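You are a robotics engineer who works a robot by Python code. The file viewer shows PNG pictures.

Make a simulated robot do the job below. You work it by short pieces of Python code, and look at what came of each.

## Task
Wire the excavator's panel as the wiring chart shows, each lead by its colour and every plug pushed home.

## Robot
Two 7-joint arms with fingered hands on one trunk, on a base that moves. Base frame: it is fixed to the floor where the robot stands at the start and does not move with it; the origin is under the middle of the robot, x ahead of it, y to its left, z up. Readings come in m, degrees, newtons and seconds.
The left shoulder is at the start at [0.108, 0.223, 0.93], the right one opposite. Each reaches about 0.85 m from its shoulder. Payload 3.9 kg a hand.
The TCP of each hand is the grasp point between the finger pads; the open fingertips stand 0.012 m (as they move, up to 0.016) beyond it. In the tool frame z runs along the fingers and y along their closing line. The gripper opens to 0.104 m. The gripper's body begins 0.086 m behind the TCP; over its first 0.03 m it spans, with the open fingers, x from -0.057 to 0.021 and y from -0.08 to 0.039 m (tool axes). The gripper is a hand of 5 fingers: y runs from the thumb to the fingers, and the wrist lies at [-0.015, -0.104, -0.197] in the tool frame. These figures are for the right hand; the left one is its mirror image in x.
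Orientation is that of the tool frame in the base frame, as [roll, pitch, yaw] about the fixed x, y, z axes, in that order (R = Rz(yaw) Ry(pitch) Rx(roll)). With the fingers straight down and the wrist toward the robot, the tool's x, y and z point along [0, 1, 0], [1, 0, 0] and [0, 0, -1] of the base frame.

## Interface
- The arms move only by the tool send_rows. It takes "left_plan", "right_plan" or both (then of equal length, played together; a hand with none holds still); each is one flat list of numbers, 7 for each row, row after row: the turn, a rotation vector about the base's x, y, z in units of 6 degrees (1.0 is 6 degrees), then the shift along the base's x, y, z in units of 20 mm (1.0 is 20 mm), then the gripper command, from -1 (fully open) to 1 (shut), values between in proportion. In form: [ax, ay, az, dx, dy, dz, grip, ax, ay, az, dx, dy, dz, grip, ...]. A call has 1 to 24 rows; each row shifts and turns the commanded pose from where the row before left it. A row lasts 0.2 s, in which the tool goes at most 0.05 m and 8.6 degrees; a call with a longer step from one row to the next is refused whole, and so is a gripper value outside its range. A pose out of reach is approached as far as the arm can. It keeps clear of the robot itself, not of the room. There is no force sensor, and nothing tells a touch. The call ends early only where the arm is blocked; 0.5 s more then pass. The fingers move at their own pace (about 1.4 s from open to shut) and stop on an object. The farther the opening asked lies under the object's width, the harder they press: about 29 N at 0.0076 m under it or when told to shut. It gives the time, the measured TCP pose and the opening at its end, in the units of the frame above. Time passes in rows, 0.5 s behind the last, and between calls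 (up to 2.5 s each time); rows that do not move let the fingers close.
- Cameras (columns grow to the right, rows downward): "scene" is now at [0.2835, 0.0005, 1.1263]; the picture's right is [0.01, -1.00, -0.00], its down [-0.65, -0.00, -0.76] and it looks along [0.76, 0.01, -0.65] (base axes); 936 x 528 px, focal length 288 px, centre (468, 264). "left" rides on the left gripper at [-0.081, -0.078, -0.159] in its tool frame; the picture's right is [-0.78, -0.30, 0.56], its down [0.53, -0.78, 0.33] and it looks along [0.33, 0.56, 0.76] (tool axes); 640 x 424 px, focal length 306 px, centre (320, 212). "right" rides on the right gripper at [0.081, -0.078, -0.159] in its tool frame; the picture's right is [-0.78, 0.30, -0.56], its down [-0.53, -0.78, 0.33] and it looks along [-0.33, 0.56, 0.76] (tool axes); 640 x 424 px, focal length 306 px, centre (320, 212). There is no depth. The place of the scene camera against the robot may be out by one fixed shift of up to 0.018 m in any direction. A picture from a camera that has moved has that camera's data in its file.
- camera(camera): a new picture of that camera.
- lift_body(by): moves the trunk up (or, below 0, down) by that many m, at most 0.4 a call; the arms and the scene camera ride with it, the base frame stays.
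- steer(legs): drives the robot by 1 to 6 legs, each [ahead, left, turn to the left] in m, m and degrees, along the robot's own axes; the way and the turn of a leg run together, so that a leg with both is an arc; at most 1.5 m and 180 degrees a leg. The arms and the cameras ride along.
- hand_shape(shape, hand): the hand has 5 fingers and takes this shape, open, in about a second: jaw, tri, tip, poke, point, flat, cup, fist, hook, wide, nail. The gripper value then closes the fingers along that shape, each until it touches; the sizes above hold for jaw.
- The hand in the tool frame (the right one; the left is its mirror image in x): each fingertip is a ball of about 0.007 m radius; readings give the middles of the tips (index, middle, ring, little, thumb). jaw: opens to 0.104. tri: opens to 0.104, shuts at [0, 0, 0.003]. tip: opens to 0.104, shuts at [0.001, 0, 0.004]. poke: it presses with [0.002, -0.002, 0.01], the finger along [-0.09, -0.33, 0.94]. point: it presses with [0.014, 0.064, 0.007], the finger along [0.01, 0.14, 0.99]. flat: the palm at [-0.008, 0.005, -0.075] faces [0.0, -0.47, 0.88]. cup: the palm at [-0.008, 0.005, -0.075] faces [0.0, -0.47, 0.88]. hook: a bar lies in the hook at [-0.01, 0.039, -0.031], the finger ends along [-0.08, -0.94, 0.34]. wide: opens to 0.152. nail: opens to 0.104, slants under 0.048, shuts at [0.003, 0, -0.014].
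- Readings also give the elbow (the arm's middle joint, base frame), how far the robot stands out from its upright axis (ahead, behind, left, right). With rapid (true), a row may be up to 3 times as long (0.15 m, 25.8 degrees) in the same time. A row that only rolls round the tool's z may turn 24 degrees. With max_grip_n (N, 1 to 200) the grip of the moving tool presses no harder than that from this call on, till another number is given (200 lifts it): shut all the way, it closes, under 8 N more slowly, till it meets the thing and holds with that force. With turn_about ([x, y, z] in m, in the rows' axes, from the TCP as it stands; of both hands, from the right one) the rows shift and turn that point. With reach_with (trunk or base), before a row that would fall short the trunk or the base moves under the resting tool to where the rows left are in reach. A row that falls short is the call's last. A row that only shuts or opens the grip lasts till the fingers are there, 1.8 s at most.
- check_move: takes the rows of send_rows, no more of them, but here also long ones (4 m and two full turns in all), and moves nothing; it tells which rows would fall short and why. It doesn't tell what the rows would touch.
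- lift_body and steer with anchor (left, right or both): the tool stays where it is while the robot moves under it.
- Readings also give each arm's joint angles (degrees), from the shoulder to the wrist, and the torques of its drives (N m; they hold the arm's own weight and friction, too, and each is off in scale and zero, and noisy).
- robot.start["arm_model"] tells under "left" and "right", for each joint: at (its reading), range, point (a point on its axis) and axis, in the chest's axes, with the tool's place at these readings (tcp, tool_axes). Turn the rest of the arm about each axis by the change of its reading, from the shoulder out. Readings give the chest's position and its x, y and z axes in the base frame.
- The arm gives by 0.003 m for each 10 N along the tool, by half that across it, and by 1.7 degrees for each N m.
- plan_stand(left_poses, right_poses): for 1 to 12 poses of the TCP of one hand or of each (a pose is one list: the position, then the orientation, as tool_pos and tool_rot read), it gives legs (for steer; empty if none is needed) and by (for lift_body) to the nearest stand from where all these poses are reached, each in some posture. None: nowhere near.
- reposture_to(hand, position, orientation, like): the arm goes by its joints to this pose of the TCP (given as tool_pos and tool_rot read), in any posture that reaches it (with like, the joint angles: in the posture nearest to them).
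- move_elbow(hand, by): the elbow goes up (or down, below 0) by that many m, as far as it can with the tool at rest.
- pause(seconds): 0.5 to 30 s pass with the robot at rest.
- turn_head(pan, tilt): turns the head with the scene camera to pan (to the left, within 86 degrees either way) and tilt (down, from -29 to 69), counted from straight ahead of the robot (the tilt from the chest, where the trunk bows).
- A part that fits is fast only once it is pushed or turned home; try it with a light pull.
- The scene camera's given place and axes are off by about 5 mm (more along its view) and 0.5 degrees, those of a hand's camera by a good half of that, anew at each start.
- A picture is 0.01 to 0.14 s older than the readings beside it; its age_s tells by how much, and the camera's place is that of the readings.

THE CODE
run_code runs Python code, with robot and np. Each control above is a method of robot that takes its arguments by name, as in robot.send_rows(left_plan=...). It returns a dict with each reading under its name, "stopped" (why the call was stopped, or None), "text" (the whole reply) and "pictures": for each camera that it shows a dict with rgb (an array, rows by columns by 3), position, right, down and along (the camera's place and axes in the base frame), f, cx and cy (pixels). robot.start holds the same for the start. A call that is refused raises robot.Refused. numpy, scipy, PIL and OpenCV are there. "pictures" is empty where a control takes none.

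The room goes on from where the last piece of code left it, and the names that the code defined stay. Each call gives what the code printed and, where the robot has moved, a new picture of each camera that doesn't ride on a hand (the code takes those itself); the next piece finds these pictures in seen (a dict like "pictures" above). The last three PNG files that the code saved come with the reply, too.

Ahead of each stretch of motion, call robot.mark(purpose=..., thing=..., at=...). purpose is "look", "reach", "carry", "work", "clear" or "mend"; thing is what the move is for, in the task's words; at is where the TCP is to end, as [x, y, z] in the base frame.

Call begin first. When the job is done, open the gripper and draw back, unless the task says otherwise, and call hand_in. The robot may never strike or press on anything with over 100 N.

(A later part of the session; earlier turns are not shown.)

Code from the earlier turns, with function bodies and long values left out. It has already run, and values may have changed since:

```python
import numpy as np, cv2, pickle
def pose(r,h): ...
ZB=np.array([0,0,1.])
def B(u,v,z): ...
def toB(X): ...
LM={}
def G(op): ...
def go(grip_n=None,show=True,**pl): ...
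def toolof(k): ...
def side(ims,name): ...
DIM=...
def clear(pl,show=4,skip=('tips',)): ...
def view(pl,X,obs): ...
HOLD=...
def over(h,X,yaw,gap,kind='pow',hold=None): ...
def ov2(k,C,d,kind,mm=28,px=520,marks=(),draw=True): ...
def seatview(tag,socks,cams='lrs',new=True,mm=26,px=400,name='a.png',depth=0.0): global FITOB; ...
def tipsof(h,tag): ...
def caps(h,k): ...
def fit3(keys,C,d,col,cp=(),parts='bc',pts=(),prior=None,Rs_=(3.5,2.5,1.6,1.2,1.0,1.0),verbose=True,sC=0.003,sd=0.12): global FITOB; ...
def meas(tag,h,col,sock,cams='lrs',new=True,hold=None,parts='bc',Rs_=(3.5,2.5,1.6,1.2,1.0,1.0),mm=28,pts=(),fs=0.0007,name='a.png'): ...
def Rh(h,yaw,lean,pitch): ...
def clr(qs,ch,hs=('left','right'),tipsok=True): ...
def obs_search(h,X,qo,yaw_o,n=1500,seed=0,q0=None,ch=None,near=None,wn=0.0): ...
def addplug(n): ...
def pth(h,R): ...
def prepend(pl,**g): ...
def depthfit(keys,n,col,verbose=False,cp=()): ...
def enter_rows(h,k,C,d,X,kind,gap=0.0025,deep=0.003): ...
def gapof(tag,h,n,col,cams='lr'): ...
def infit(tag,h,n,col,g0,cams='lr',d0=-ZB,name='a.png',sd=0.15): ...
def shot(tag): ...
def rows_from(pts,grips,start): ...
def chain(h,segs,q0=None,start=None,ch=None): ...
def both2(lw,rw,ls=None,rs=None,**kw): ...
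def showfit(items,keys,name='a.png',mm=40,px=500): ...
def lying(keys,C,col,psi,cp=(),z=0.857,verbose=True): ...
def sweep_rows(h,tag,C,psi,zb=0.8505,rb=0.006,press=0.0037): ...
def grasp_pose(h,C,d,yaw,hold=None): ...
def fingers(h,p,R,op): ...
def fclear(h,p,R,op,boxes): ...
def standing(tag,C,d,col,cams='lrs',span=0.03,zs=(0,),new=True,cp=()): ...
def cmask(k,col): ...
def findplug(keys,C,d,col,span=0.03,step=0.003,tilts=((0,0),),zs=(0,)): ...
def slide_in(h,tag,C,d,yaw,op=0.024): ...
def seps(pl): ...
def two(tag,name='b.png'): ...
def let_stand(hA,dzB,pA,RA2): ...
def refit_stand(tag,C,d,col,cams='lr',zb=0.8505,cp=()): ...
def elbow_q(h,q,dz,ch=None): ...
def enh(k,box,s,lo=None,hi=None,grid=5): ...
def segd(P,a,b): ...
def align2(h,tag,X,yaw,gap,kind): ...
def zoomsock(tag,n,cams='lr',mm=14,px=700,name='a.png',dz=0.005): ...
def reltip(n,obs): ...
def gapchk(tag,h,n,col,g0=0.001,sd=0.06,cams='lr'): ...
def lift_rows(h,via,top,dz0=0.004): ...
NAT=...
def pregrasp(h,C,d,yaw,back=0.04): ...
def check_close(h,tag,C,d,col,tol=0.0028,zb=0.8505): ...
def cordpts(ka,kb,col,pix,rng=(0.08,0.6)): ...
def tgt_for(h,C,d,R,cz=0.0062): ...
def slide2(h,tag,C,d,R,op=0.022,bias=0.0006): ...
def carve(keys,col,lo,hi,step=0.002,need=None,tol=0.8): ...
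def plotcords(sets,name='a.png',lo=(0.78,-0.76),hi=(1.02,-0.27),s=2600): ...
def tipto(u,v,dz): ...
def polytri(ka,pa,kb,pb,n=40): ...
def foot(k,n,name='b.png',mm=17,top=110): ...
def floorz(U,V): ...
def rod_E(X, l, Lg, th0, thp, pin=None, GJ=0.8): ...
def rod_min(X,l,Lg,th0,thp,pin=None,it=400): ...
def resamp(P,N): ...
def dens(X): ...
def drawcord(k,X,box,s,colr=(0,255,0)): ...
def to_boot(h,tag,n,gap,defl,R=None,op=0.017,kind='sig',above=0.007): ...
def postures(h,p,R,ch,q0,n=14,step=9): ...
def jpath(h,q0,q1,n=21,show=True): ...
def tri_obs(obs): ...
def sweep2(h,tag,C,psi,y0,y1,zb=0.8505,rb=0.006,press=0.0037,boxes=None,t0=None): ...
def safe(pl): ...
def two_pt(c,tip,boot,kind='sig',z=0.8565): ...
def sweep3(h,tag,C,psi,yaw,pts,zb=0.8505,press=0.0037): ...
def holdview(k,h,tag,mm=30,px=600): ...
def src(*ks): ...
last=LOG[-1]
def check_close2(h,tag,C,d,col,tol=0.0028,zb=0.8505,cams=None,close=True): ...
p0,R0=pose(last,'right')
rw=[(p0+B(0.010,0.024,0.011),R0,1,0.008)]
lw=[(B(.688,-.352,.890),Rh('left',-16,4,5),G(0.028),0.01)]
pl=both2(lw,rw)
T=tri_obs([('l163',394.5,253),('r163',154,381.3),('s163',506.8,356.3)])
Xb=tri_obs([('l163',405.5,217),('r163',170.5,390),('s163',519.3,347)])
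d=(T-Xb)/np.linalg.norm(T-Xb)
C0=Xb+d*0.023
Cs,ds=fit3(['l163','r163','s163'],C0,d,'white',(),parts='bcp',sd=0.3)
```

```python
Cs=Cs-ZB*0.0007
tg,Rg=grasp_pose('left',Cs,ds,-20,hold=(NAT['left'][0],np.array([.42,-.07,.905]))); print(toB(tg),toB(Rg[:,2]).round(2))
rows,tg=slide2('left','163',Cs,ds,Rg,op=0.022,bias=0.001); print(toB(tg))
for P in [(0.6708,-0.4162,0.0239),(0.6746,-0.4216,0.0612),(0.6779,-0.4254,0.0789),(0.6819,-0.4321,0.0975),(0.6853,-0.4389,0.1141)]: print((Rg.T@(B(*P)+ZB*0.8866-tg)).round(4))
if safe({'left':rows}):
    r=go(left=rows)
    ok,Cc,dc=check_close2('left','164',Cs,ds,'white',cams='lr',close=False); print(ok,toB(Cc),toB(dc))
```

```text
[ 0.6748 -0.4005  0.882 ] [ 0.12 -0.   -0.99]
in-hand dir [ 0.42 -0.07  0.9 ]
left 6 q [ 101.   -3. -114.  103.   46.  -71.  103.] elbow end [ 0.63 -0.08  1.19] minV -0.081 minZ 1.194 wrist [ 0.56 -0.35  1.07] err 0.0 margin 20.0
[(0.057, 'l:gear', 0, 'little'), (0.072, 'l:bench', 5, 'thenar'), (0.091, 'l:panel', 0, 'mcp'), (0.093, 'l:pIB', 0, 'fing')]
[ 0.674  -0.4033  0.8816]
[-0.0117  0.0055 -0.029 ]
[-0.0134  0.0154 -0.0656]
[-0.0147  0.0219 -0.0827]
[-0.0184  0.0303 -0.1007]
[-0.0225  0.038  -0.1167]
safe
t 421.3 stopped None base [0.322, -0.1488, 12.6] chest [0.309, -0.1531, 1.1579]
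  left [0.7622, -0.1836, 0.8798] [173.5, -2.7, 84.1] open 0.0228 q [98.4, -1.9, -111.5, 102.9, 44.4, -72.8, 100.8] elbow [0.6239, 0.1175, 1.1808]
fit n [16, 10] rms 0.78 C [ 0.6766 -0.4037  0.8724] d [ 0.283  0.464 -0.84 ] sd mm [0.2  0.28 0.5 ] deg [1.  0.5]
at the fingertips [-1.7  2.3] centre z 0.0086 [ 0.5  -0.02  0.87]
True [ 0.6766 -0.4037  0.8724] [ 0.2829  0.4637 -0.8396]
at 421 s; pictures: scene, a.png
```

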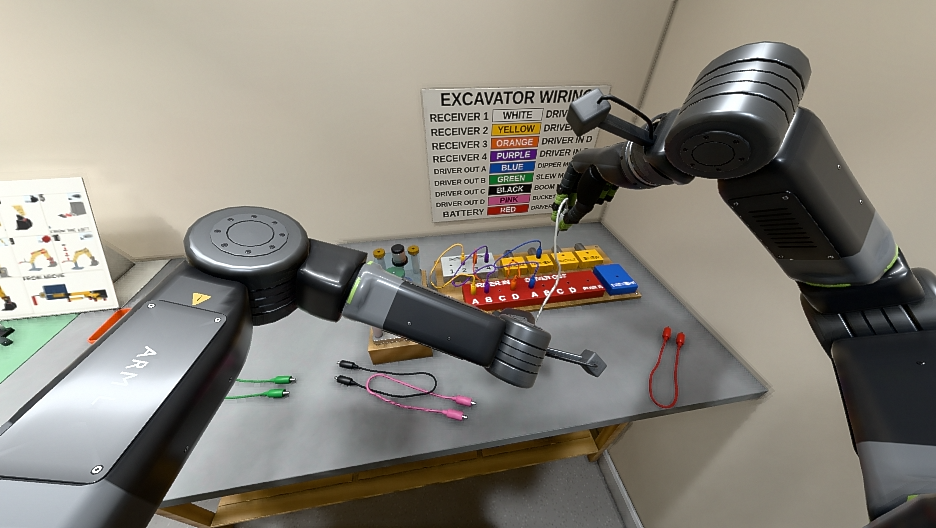

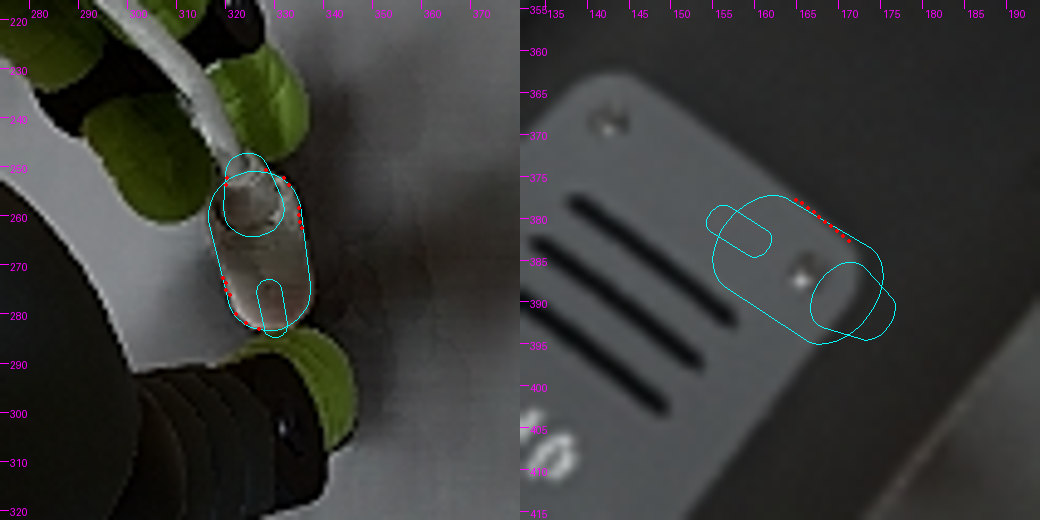

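```python
K=['l164']; D=DIM['sig']
Cc,dc=fit3(K,Cs,ds,'white',caps('left','164'),parts='bc',sd=0.2,prior=lambda C,d:((C+d*0.0272)[2]-0.8509)/0.0007)
t,R=toolof('l164'); ct,dt=R.T@(Cc-t),R.T@dc; m=ct+dt*(0.0037-ct[2])/dt[2]; print(toB(Cc),toB(dc),'at tips',m.round(4),ct.round(4),dt.round(2))
side([ov2('l164',Cc,dc,'sig',mm=36,px=700),enh('l164',(180,60,420,320),2.7,grid=20)],'a.png'); two('164')
```

```text
fit n [18] rms 0.76 C [ 0.6756 -0.4043  0.8741] d [ 0.194  0.478 -0.857] sd mm [0.69 0.37 0.68] deg [2.1 0.7]
[ 0.6756 -0.4043  0.8741] [ 0.1937  0.4779 -0.8568] at tips [-0.0016  0.002   0.0037] [0.0001 0.0016 0.0068] [ 0.47 -0.11  0.87]
at 421 s; pictures: a.png, b.png
```

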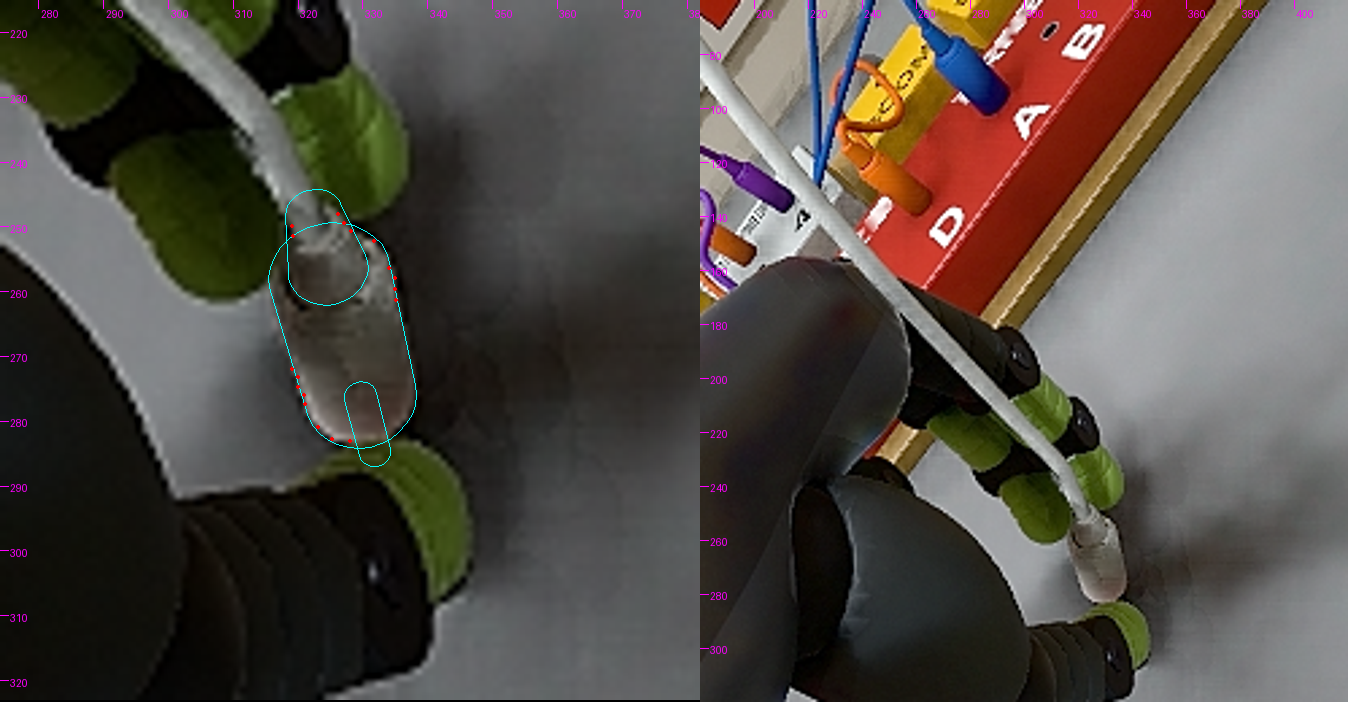

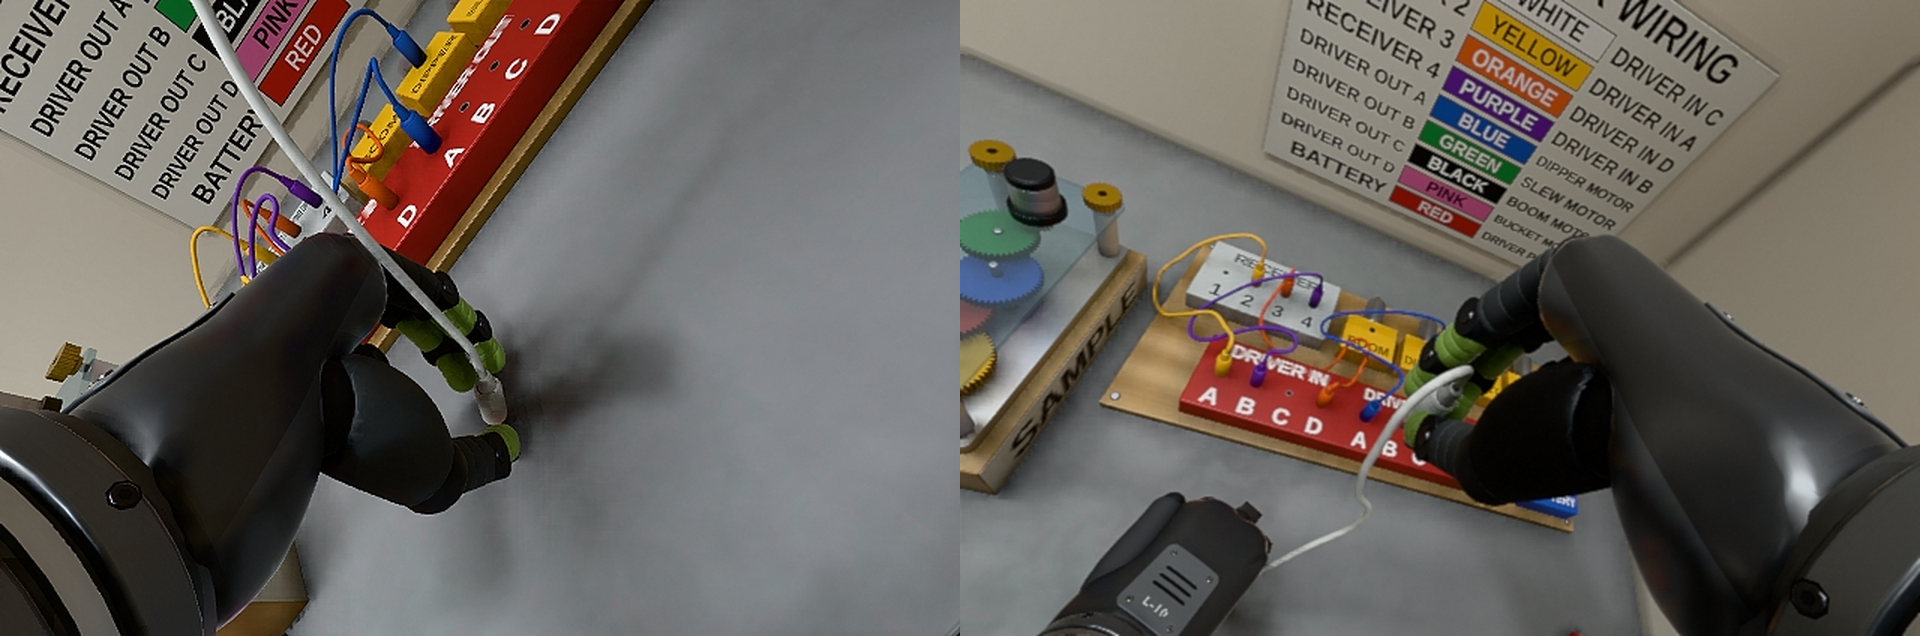

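```python
r=go(grip_n=10,left=np.array([[0,0,0,0,0,0,1.0]])); print(np.array(r['left_fingertips'])[[0,1,4]].tolist())
C,d,H=meas('165','left','white',None,cams='l',hold=(np.array([0.0,0.0008,0.0065]),np.array([.36,-.09,.928])))
print(H)
side([ov2('l165',C,d,'sig',mm=30,px=700),enh('l165',(290,230,360,300),10),enh('l163',(290,230,360,300),6)],'b.png')
```

```text
t 423.1 stopped None base [0.322, -0.1488, 12.6] chest [0.309, -0.1531, 1.1579]
  left [0.7621, -0.1839, 0.8802] [173.5, -2.7, 84.1] open 0.0029 q [98.4, -2.0, -111.5, 102.9, 44.4, -72.9, 100.8] elbow [0.6239, 0.1175, 1.1808]
[[-0.0091, 0.0079, 0.0038], [0.0098, 0.0055, 0.0055], [0.0005, -0.0113, 0.0033]]
l165 3 marks rms 0.1 pn [ 0.2  0.  -0.1] [0.   0.   0.01]
r165 5 marks rms 0.12 pn [-0.4 -0.6  1. ] [ 0.02  0.03 -0.08]
s165 11 marks rms 0.14 pn [-0.3 -0.2  0. ] [-0.03 -0.    0.01]
fit n [5] rms 0.27 C [ 0.672  -0.4026  0.8759] d [ 0.208  0.416 -0.885] sd mm [0.6  1.4  2.66] deg [5.2 2.1]
in tool [ 0.0002 -0.0006  0.0063] [ 0.421 -0.076  0.904] finger dist [10.9 11.  11. ]
(array([ 0.0002, -0.0006,  0.0063]), array([ 0.4212, -0.0757,  0.9038]))
at 423 s; pictures: scene, a.png, b.png
```

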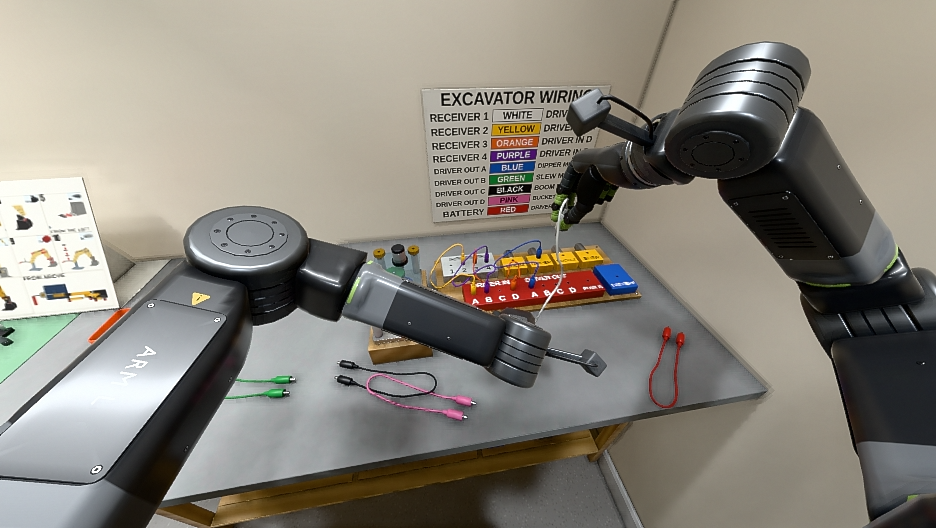

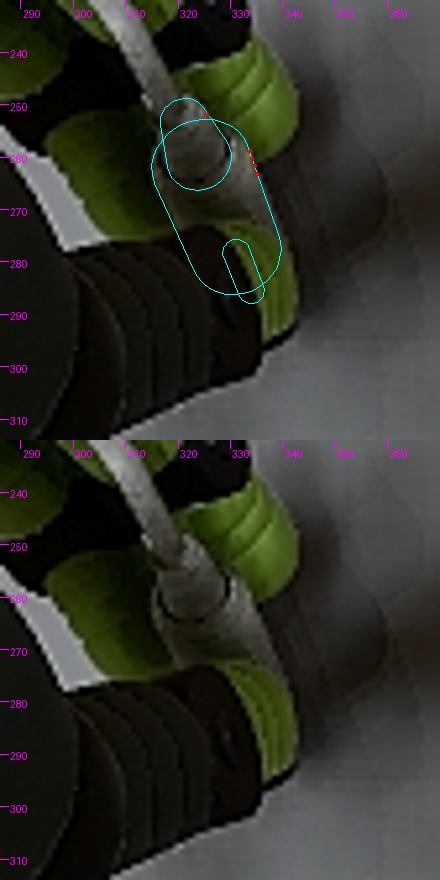

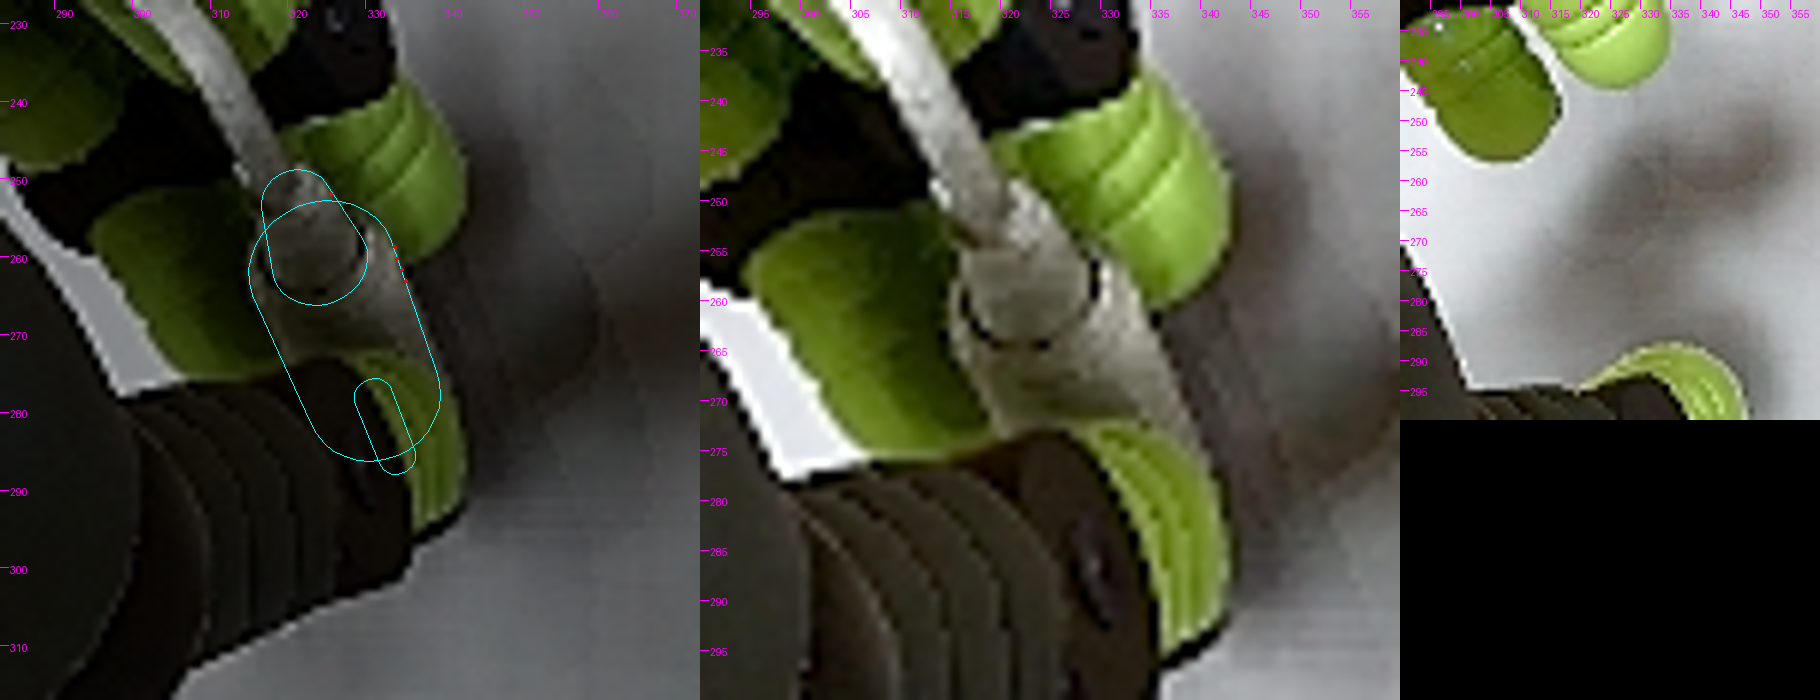

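```python
side([enh('r164',(115,140,255,270),7,grid=10),enh('l162',(160,15,320,175),5.7,grid=10)],'a.png')
side([enh('l157',(320,170,460,300),7,grid=10),enh('r157',(160,0,360,150),4.5,grid=10)],'b.png')
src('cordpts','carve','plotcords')
```

```text
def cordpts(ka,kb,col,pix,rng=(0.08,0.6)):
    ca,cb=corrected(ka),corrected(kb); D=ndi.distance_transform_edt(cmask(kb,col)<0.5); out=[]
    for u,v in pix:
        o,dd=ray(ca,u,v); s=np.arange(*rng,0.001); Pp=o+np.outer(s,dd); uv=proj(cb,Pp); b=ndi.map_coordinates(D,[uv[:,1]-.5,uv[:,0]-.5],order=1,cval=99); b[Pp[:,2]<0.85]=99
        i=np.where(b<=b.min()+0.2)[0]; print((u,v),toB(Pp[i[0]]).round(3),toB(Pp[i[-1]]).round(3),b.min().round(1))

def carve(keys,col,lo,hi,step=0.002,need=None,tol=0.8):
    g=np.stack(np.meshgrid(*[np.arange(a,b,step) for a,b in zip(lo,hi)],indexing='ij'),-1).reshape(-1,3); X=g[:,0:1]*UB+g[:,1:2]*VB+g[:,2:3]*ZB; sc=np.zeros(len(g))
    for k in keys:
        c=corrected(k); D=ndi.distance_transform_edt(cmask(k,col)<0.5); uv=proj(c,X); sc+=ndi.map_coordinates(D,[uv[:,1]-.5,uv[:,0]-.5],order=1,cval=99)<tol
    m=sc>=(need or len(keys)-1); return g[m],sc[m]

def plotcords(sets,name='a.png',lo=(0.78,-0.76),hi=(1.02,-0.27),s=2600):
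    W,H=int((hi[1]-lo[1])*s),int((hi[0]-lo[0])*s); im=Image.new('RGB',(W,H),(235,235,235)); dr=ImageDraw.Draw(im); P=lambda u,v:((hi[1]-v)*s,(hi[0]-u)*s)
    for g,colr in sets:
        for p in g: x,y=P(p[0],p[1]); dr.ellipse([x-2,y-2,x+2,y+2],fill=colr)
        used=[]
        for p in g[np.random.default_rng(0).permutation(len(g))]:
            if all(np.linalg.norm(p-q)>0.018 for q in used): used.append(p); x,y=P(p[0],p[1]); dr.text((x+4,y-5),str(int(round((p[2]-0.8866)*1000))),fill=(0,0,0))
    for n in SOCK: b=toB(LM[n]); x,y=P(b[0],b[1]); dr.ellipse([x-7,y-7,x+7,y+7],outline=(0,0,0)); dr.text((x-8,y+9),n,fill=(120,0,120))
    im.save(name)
at 423 s; pictures: a.png, b.png
```

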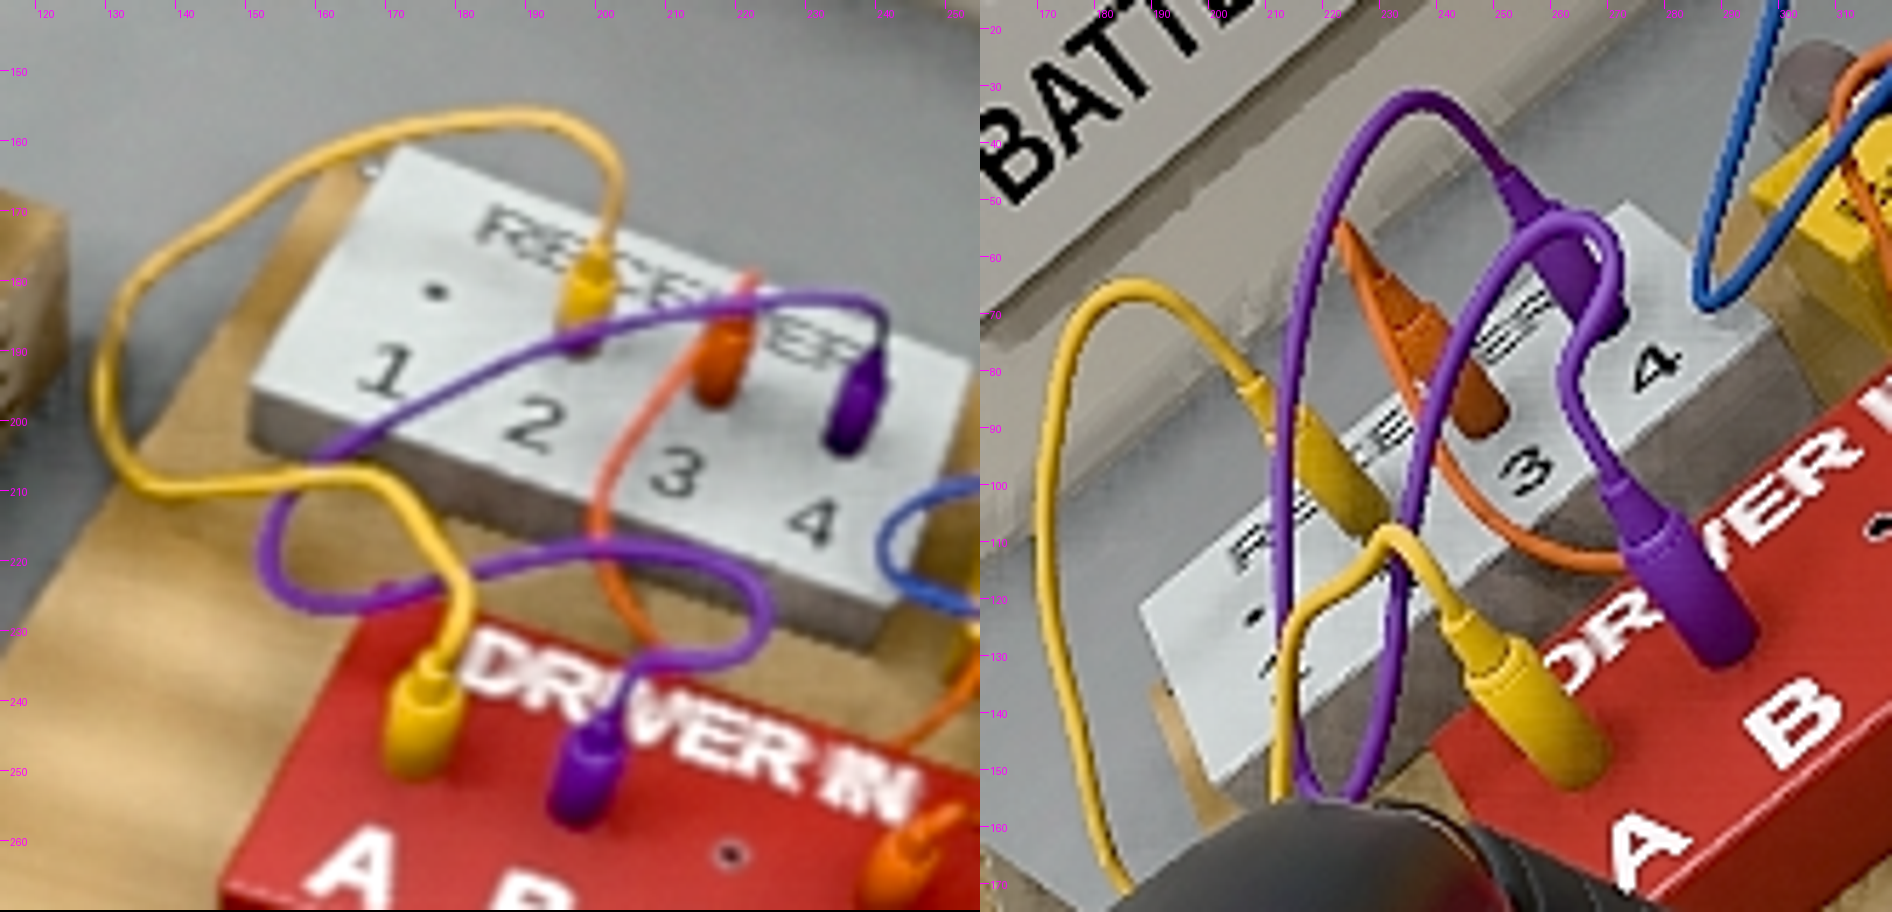

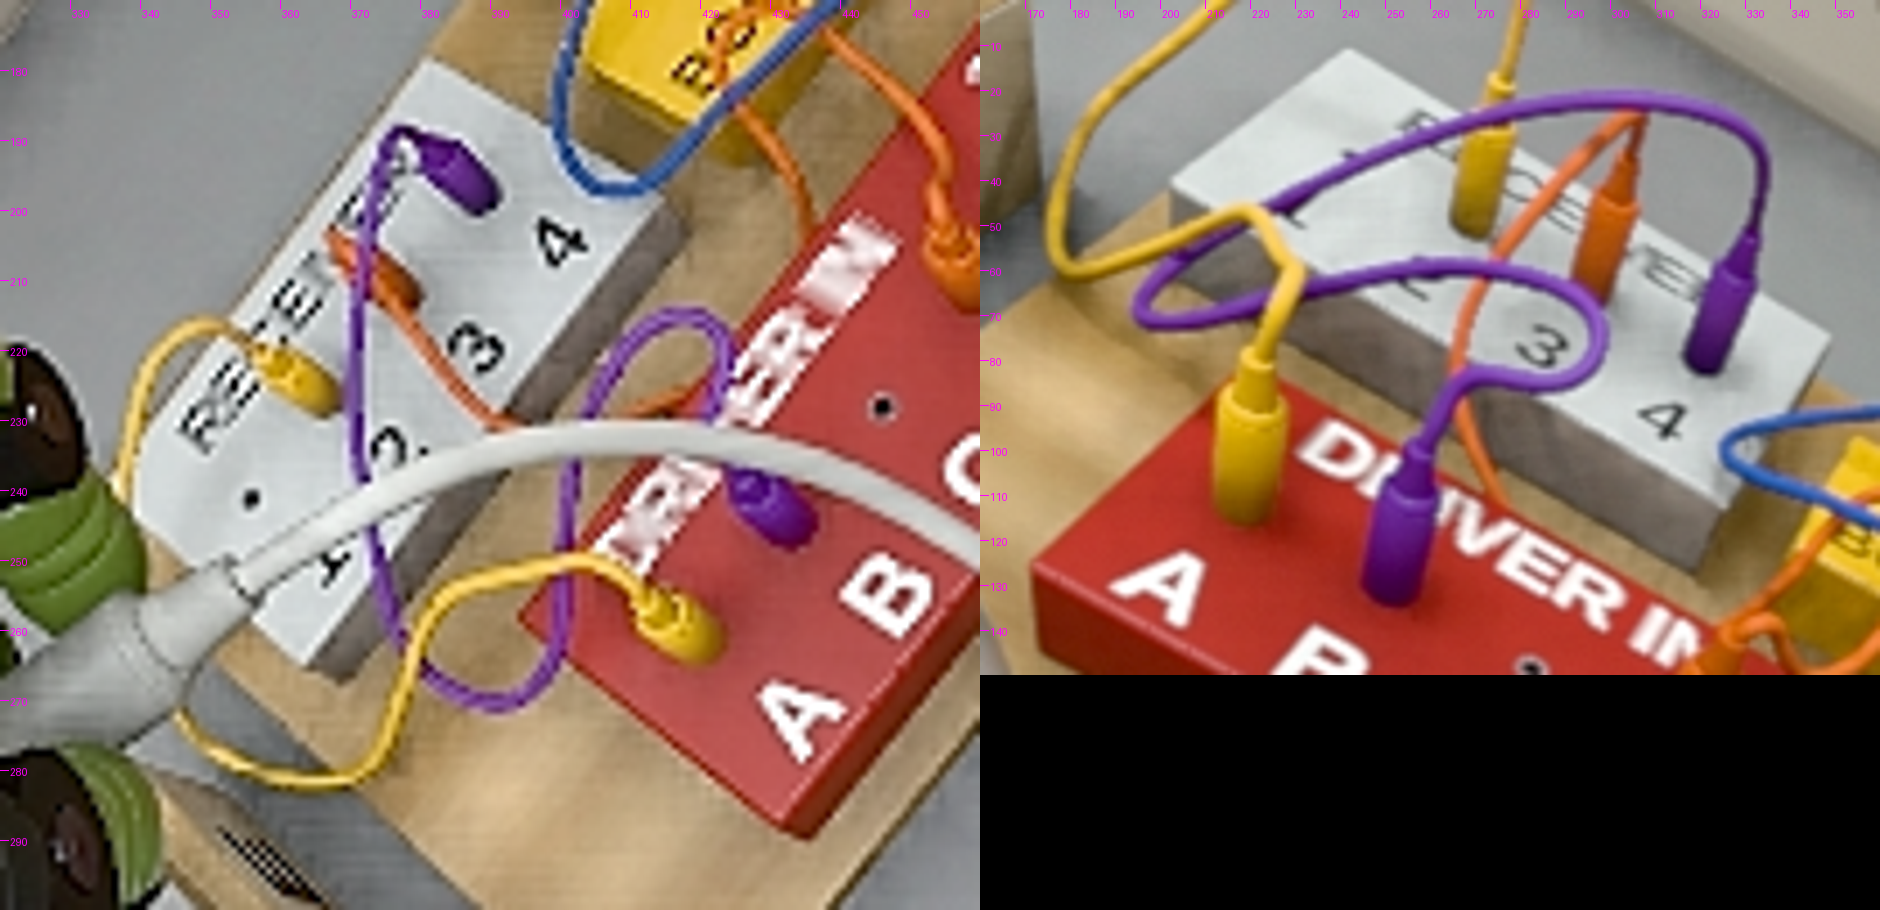

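```python
K=['r164','l162','l157','r157','r158','l153','r161','l163','s156']
sets=[]
for col,rgb in (('yellow',(200,160,0)),('purple',(120,0,160)),('orange',(255,90,0)),('blue',(0,60,220))):
    g,sc=carve(K,col,(0.81,-0.57,0.893),(0.99,-0.25,0.99),0.0015,need=7 if col!='blue' else 6); sets.append((g,rgb)); print(col,len(g))
plotcords(sets,lo=(0.80,-0.58),hi=(1.0,-0.24),s=4500)
CORDS=dict(zip(('yellow','purple','orange','blue'),[s[0] for s in sets]))
```

```text
yellow 50570
purple 6690
orange 9645
blue 3445
at 423 s; pictures: a.png
```

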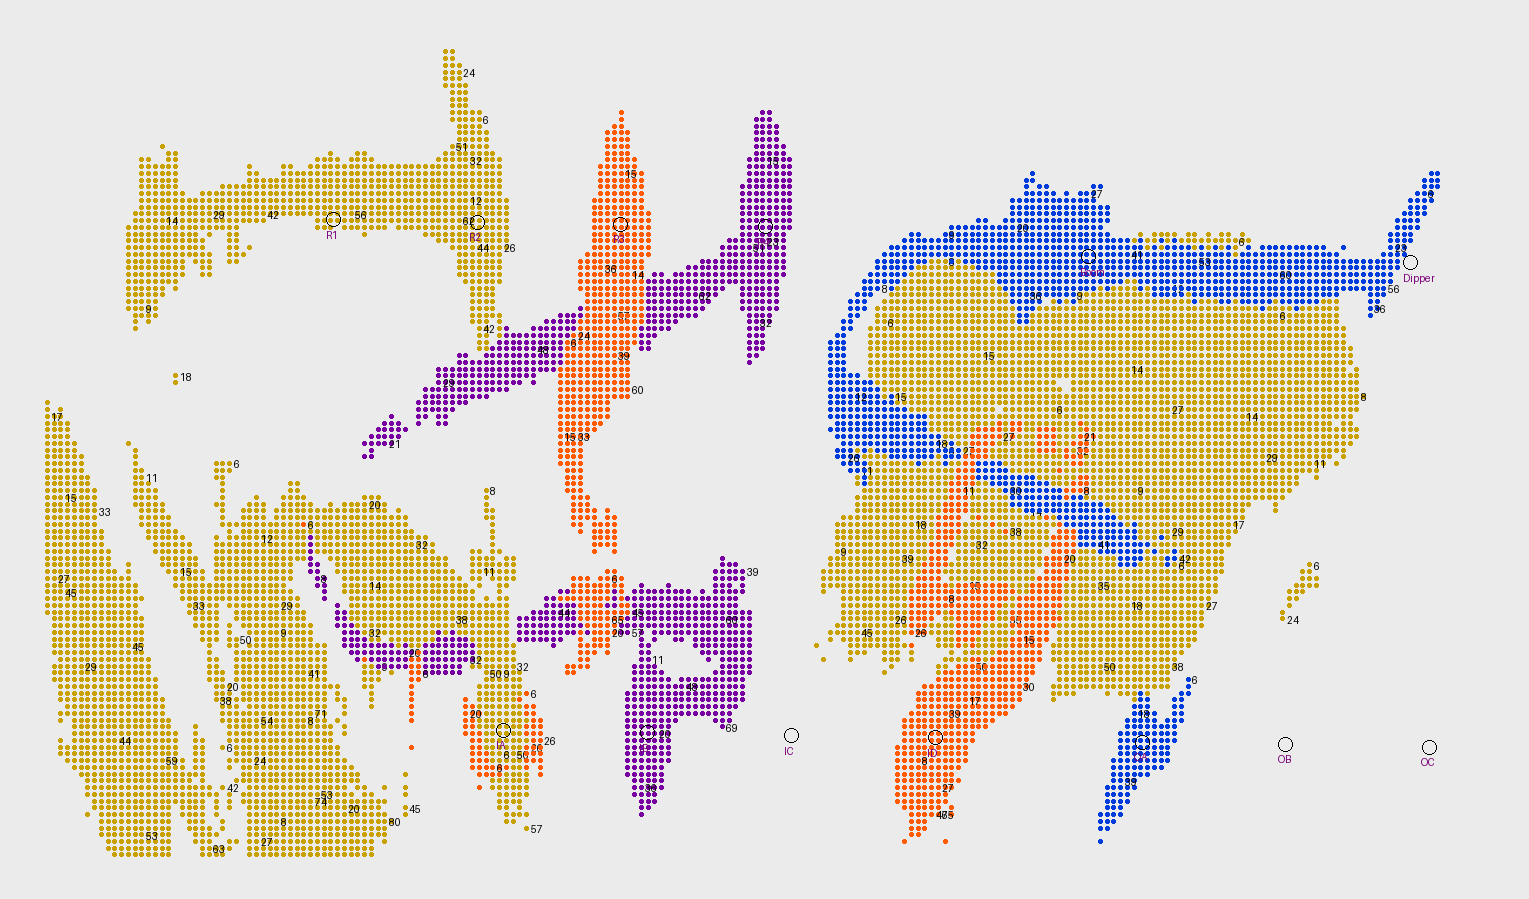

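```python
yr=[(201,175),(203,167),(200,160),(192,156.5),(178,157),(163,161),(148,170),(135,179),(130,190),(130,202),(134,208),(140,210),(152,209),(163,207.5),(170,210),(178,219),(181,226),(178,234)]
yl=[(207,80),(199,71),(190,65.5),(183,66),(176,73),(172.5,88),(171,108),(174,133),(179,155),(184,168)]
polytri('l162',yl,'r164',yr)
print(); polytri('l157',[(356,219),(352,216),(348,215.5),(344,217.5),(340,224),(337.5,236),(346,272),(353,278),(362,281.5),(371,281),(375,275),(379,263),(383,255),(392,251),(402,249.5),(408,252)],'r164',yr)
pr_=[(241,190),(240,184),(232,182.5),(215,184),(196,188),(180,195),(163,204),(154,212),(152.5,219),(156,225),(165,226.5),(180,223),(200,218),(215,219.5),(224,225),(223,232),(215,234),(207,234),(203,240)]
print(); polytri('l157',[(377,188.5),(374,196),(371.5,210),(370.5,228),(372,243),(375,258),(381,267),(390,270.5),(397,267),(400,258),(401,243),(405,224),(411,216.5),(418,214.5),(422.5,220),(421,229)],'r164',pr_)
```

```text
(207, 80) [[0.8262, -0.354, 0.0868], [0.9479, -0.3478, 0.0392]]
(199, 71) [[0.8215, -0.3542, 0.0963], [0.9385, -0.3482, 0.0544]]
(190, 65.5) [[0.8201, -0.3522, 0.1029], [0.9497, -0.3444, 0.0599]]
(183, 66) [[0.8217, -0.3484, 0.1048], [0.9554, -0.3382, 0.062]]
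(176, 73) [[0.8276, -0.3411, 0.1025], [0.9574, -0.3275, 0.0606]]
(172.5, 88) [[0.8317, -0.3315, 0.0954], [0.9578, -0.3134, 0.0518]]
(171, 108) [[0.8315, -0.3201, 0.0861], [0.9561, -0.2964, 0.0381]]
(174, 133) [[0.837, -0.3058, 0.0684], [0.95, -0.2782, 0.0178]]
(179, 155) [[0.8576, -0.2882, 0.0414], [0.9423, -0.2635, -0.0022]]
(184, 168) [[0.8903, -0.2709, 0.0103], [0.9424, -0.2543, -0.0191]]

(356, 219) [[0.89, -0.3493, 0.1309], [0.9426, -0.3476, 0.0535]]
(352, 216) [[0.9508, -0.3477, 0.0559]]
(348, 215.5) [[0.9825, -0.3434, 0.0218]]
(344, 217.5) [[0.9675, -0.3375, 0.0486]]
(340, 224) [[0.9603, -0.3253, 0.0568]]
(337.5, 236) [[0.9568, -0.3062, 0.0473]]
(346, 272) [[0.928, -0.2626, 0.0044]]
(353, 278) [[0.9137, -0.262, -0.0017]]
(362, 281.5) [[0.8964, -0.2681, -0.0019]]
(371, 281) [[0.838, -0.295, 0.0949], [0.892, -0.2761, -0.0187]]
(375, 275) [[0.8047, -0.3144, 0.166], [0.8886, -0.2896, -0.0103]]
(379, 263) [[0.7911, -0.3306, 0.2027], [0.8843, -0.3118, 0.0131]]
(383, 255) [[0.7823, -0.3403, 0.2237], [0.8867, -0.326, 0.0138]]
(392, 251) [[0.7668, -0.3485, 0.2468], [0.8834, -0.3394, 0.0031]]
(402, 249.5) [[0.7534, -0.3542, 0.2636], [0.8632, -0.3511, 0.0209]]
(408, 252) [[0.7456, -0.3553, 0.271], [0.8146, -0.3541, 0.1106], [0.8407, -0.3536, 0.0499]]

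(377, 188.5) [[0.938, -0.406, 0.063]]
(374, 196) [[0.9338, -0.3935, 0.0636]]
(371.5, 210) [[0.9268, -0.3735, 0.0566]]
(370.5, 228) [[0.9153, -0.3496, 0.0462]]
(372, 243) [[0.9083, -0.3311, 0.0266]]
(375, 258) [[0.8984, -0.3134, 0.0069]]
(381, 267) [[0.8791, -0.3085, 0.0096]]
(390, 270.5) [[0.8532, -0.3155, 0.0328], [0.8601, -0.314, 0.0172]]
(397, 267) [[0.8116, -0.3321, 0.117], [0.8531, -0.3252, 0.0205]]
(400, 258) [[0.7985, -0.3443, 0.1552], [0.854, -0.3392, 0.0292]]
(401, 243) [[0.7964, -0.3578, 0.1793], [0.862, -0.3583, 0.0398]]
(405, 224) [[0.7927, -0.3741, 0.2044], [0.8721, -0.3846, 0.0456]]
(411, 216.5) [[0.7842, -0.3812, 0.2206], [0.8736, -0.399, 0.0415]]
(418, 214.5) [[0.7728, -0.384, 0.2358], [0.8517, -0.4033, 0.0722]]
(422.5, 220) [[0.7635, -0.3813, 0.2434], [0.8166, -0.3941, 0.1272], [0.85, -0.4021, 0.0542]]
(421, 229) [[0.7621, -0.3753, 0.239], [0.805, -0.3832, 0.1418], [0.8448, -0.3905, 0.0518]]
at 423 s; pictures: none, as the robot has not moved
```

```python
HOLD['left']=(np.array([0.0002,-0.0004,0.0063]),np.array([.40,-.08,.913]))
pR,RR=over('right',LM['R1'],5,0.008,'sig'); print(toB(pR),toB(RR[:,2]).round(2))
rw=[(B(.80,-.43,1.10),Rh('right',-3,13,10),1),(B(.895,-.345,1.02),RR,1),(pR+B(-.026,0,.022),RR,1,0.016),(pR+B(-.014,0,.003),RR,1,0.008),(pR,RR,1,0.007)]
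lw=[(B(.69,-.365,.91),Rh('left',-12,2,15),1),(B(.72,-.34,.925),Rh('left',-3,5,26),1),(B(.763,-.335,.928),Rh('left',6,5,30),1)]
pl=both2(lw,rw,vmax=0.022); seps(pl); safe(pl); view(pl,LM['R1']+ZB*0.005,'left'); view(pl,LM['R1']+ZB*0.005,'right')
```

```text
[ 0.9499 -0.316   0.9269] [ 0.07  0.23 -0.97]
left 23 q [  98.    1. -115.  104.   27.  -96.  126.] elbow end [ 0.63 -0.06  1.18] minV -0.074 minZ 1.177 wrist [ 0.57 -0.32  1.05] err 0.0 margin 19.0
right 23 q [ 74.  11. -60.  58.  49. -58.  35.] elbow end [ 0.57 -0.54  1.06] minV -0.713 minZ 1.055 wrist [ 0.83 -0.38  1.11] err 0.0 margin 16.0
[(0.006, 'r:pR2', 21, 'tips'), (0.01, 'arms', 22, ('cam', 'fa3')), (0.019, 'r:pR3', 22, 'little'), (0.028, 'l:gear', 18, 'little'), (0.035, 'r:pR4', 22, 'little')]
sep [0.27, 0.26, 0.26, 0.25, 0.24, 0.23, 0.23, 0.23, 0.22, 0.22, 0.22, 0.22, 0.21, 0.21, 0.2, 0.2, 0.2, 0.19, 0.19, 0.19, 0.19, 0.19, 0.19]
zL [0.88, 0.89, 0.89, 0.89, 0.9, 0.9, 0.9, 0.91, 0.91, 0.91, 0.92, 0.92, 0.92, 0.92, 0.92, 0.93, 0.93, 0.93, 0.93, 0.93, 0.93, 0.93, 0.93]
zR [1.15, 1.14, 1.13, 1.11, 1.1, 1.09, 1.08, 1.07, 1.06, 1.05, 1.04, 1.02, 1.01, 1.0, 0.98, 0.97, 0.95, 0.94, 0.94, 0.93, 0.93, 0.93, 0.93]
safe
left cam sees at [337. 188.] dist 0.38 elev 22.0 az 17 [(0.016, 'l:fing'), (0.029, 'l:mcp'), (0.031, 'l:thenar')]
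head [(0.019, 'r:thumb'), (0.027, 'l:mcp'), (0.027, 'l:mcp2')]
right cam sees at [298. 284.] dist 0.226 elev 62.0 az -20 [(-0.006, 'r:tips'), (0.005, 'r:thumb'), (0.013, 'r:thenar')]
head [(0.005, 'r:tips'), (0.019, 'r:thumb'), (0.027, 'l:mcp')]
at 423 s; pictures: scene
```

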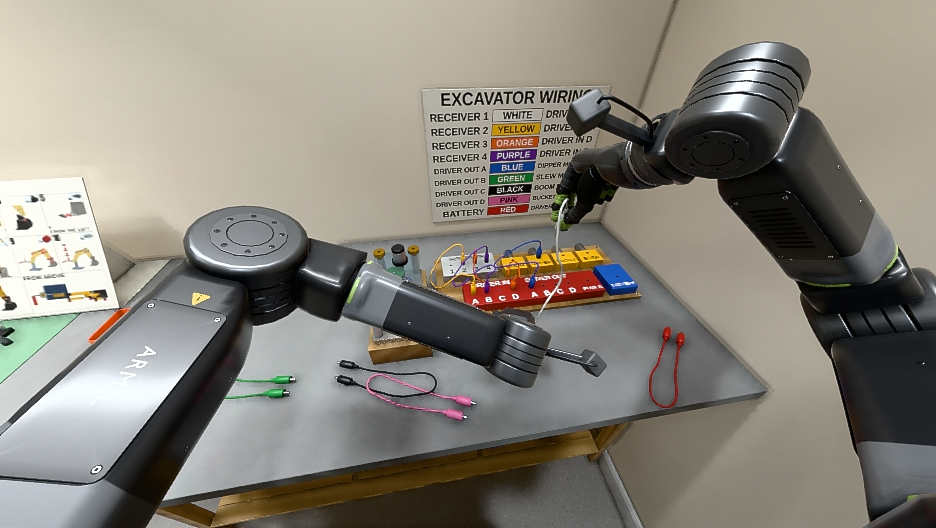

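```python
def trial(yr,pl_,yl,lean=5,pitch=30):
    pR,RR=over('right',LM['R1'],yr,0.008,'sig')
    rw=[(B(.80,-.43,1.10),Rh('right',yr/2-5,13,10),1),(B(.895,-.345,1.02),RR,1),(pR+B(-.026,0,.022),RR,1,0.016),(pR+B(-.014,0,.003),RR,1,0.008),(pR,RR,1,0.007)]
    lw=[(B(.69,-.365,.91),Rh('left',-12,2,15),1),(B(.72,-.34,.925),Rh('left',yl-6,lean,pitch-4),1),(B(*pl_),Rh('left',yl,lean,pitch),1)]
    pl=both2(lw,rw,vmax=0.022); view(pl,LM['R1']+ZB*0.005,'left')
    p2={h:np.vstack([v,[0,0,0,0,0,-1.2*(h=='right'),1]]) for h,v in pl.items()}; clear(p2,4); print(); return pl,pR,RR
for a in [(12,(.763,-.332,.928),3),(12,(.763,-.332,.928),0,8,30),(12,(.768,-.332,.915),3,8,33)]: trial(*a)
```

```text
left 23 q [  99.    3. -116.  106.   26.  -93.  125.] elbow end [ 0.63 -0.05  1.18] minV -0.074 minZ 1.181 wrist [ 0.57 -0.31  1.05] err 0.0 margin 21.0
right 23 q [ 74.  11. -58.  55.  55. -57.  23.] elbow end [ 0.57 -0.54  1.06] minV -0.713 minZ 1.056 wrist [ 0.84 -0.4   1.11] err 0.0 margin 16.0
[(0.006, 'r:pR2', 21, 'tips'), (0.019, 'r:pR3', 21, 'little'), (0.024, 'arms', 22, ('cam', 'fa3')), (0.026, 'l:gear', 22, 'little'), (0.037, 'r:pR4', 21, 'little')]
left cam sees at [332. 191.] dist 0.381 elev 22.0 az 16 [(0.012, 'l:fing'), (0.027, 'l:mcp'), (0.029, 'l:thenar')]
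head [(0.022, 'r:thumb'), (0.025, 'l:mcp'), (0.026, 'l:mcp2')]
[(-0.005, 'r:pR2', 23, 'little'), (-0.002, 'r:pR3', 23, 'little'), (0.018, 'arms', 23, ('cam', 'fa3')), (0.024, 'r:pR4', 23, 'little')]

left 23 q [  98.    7. -117.  109.   21.  -88.  125.] elbow end [ 0.63 -0.03  1.18] minV -0.074 minZ 1.178 wrist [ 0.57 -0.29  1.04] err 0.0 margin 21.0
right 23 q [ 74.  11. -58.  55.  55. -57.  23.] elbow end [ 0.57 -0.54  1.06] minV -0.713 minZ 1.056 wrist [ 0.84 -0.4   1.11] err 0.0 margin 16.0
[(0.006, 'r:pR2', 21, 'tips'), (0.019, 'r:pR3', 21, 'little'), (0.022, 'l:gear', 19, 'mcp2'), (0.037, 'r:pR4', 21, 'little'), (0.041, 'arms', 22, ('cam', 'fa3'))]
left cam sees at [320. 198.] dist 0.383 elev 22.0 az 13 [(0.004, 'l:fing'), (0.021, 'l:mcp'), (0.024, 'l:thenar')]
head [(0.022, 'r:thumb'), (0.023, 'l:mcp'), (0.026, 'l:mcp2')]
[(-0.005, 'r:pR2', 23, 'little'), (-0.002, 'r:pR3', 23, 'little'), (0.022, 'l:gear', 19, 'mcp2'), (0.024, 'r:pR4', 23, 'little')]

left 23 q [  96.    4. -119.  106.   19.  -92.  128.] elbow end [ 0.63 -0.04  1.17] minV -0.074 minZ 1.166 wrist [ 0.57 -0.3   1.02] err 0.0 margin 21.0
right 23 q [ 74.  11. -58.  55.  55. -57.  23.] elbow end [ 0.57 -0.54  1.06] minV -0.713 minZ 1.056 wrist [ 0.84 -0.4   1.11] err 0.0 margin 16.0
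[(0.006, 'r:pR2', 21, 'tips'), (0.019, 'r:pR3', 21, 'little'), (0.022, 'l:gear', 22, 'mcp2'), (0.037, 'r:pR4', 21, 'little'), (0.04, 'arms', 22, ('cam', 'fa3'))]
left cam sees at [326. 194.] dist 0.375 elev 19.0 az 14 [(0.008, 'l:fing'), (0.024, 'l:mcp'), (0.026, 'l:thenar')]
head [(0.022, 'r:thumb'), (0.032, 'l:mcp'), (0.037, 'l:mcp2')]
[(-0.005, 'r:pR2', 23, 'little'), (-0.002, 'r:pR3', 23, 'little'), (0.022, 'l:gear', 23, 'mcp2'), (0.024, 'r:pR4', 23, 'little')]
at 423 s; pictures: none, as the robot has not moved
```

```python
pl,pR,RR=trial(12,(.765,-.333,.922),3,7,31)
if safe(pl):
    robot.mark(purpose='carry',thing='white lead: plug to RECEIVER 1',at=[float(x) for x in pR])
    r=go(**pl); print(np.array(r['left_fingertips'])[[0,1,4]].tolist(),np.array(r['right_fingertips'])[[0,1,4]].tolist())
    C,d,H=meas('166','right','white','R1',parts='bcp'); two('166')
```

```text
left 23 q [  97.    4. -117.  106.   22.  -92.  127.] elbow end [ 0.63 -0.04  1.17] minV -0.074 minZ 1.174 wrist [ 0.57 -0.3   1.03] err 0.0 margin 21.0
right 23 q [ 74.  11. -58.  55.  55. -57.  23.] elbow end [ 0.57 -0.54  1.06] minV -0.713 minZ 1.056 wrist [ 0.84 -0.4   1.11] err 0.0 margin 16.0
[(0.006, 'r:pR2', 21, 'tips'), (0.019, 'r:pR3', 21, 'little'), (0.024, 'l:gear', 20, 'mcp2'), (0.032, 'arms', 22, ('cam', 'fa3')), (0.037, 'r:pR4', 21, 'little')]
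left cam sees at [327. 193.] dist 0.379 elev 21.0 az 15 [(0.009, 'l:fing'), (0.024, 'l:mcp'), (0.027, 'l:thenar')]
head [(0.022, 'r:thumb'), (0.028, 'l:mcp'), (0.031, 'l:mcp2')]
[(-0.005, 'r:pR2', 23, 'little'), (-0.002, 'r:pR3', 23, 'little'), (0.024, 'l:gear', 20, 'mcp2'), (0.024, 'r:pR4', 23, 'little')]

safe
t 428.5 stopped None base [0.322, -0.1488, 12.6] chest [0.31, -0.1527, 1.1584]
  left [0.83, -0.0888, 0.9245] [149.0, 6.1, 106.8] open 0.0014 q [97.0, 4.4, -116.2, 106.8, 21.8, -92.4, 125.8] elbow [0.6138, 0.1552, 1.1709]
  right [1.0008, -0.0171, 0.9285] [174.4, -12.6, 120.8] open 0.0011 q [73.9, 11.3, -57.7, 55.3, 54.8, -56.8, 22.8] elbow [0.7103, -0.3378, 1.0654]
[[-0.0086, 0.0087, 0.0042], [0.0082, 0.0053, 0.0033], [0.0005, -0.0113, 0.0033]] [[0.0097, 0.0068, 0.0042], [-0.0095, 0.0064, 0.0036], [-0.0004, -0.0089, 0.0028]]
l166 3 marks rms 0.16 pn [ 1.5 -0.3 -0.6] [-0.01 -0.03 -0.01]
r166 2 marks rms 0.08 pn [-0.5  0.   0.2] [-0.    0.07 -0.03]
s166 7 marks rms 0.26 pn [-0.2 -0.1 -0. ] [-0.01 -0.01  0.03]
predicted tip-socket mm [-1.8  0.   9.5] d [ 0.004  0.001 -1.   ]
fit n [13, 6, 19] rms 1.1 C [ 0.9521 -0.3142  0.9243] d [ 0.28   0.08  -0.957] sd mm [0.55 0.2  0.46] deg [0.7 1. ]
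in tool [0.0001 0.0038 0.0046] [-0.198  0.2    0.96 ] finger dist [10.   9.8 12.1]
tip-socket mm [ 8.5  2.1 11.7] centre-socket [ 0.9 -0.  37.7]
at 428 s; pictures: scene, a.png, b.png
```

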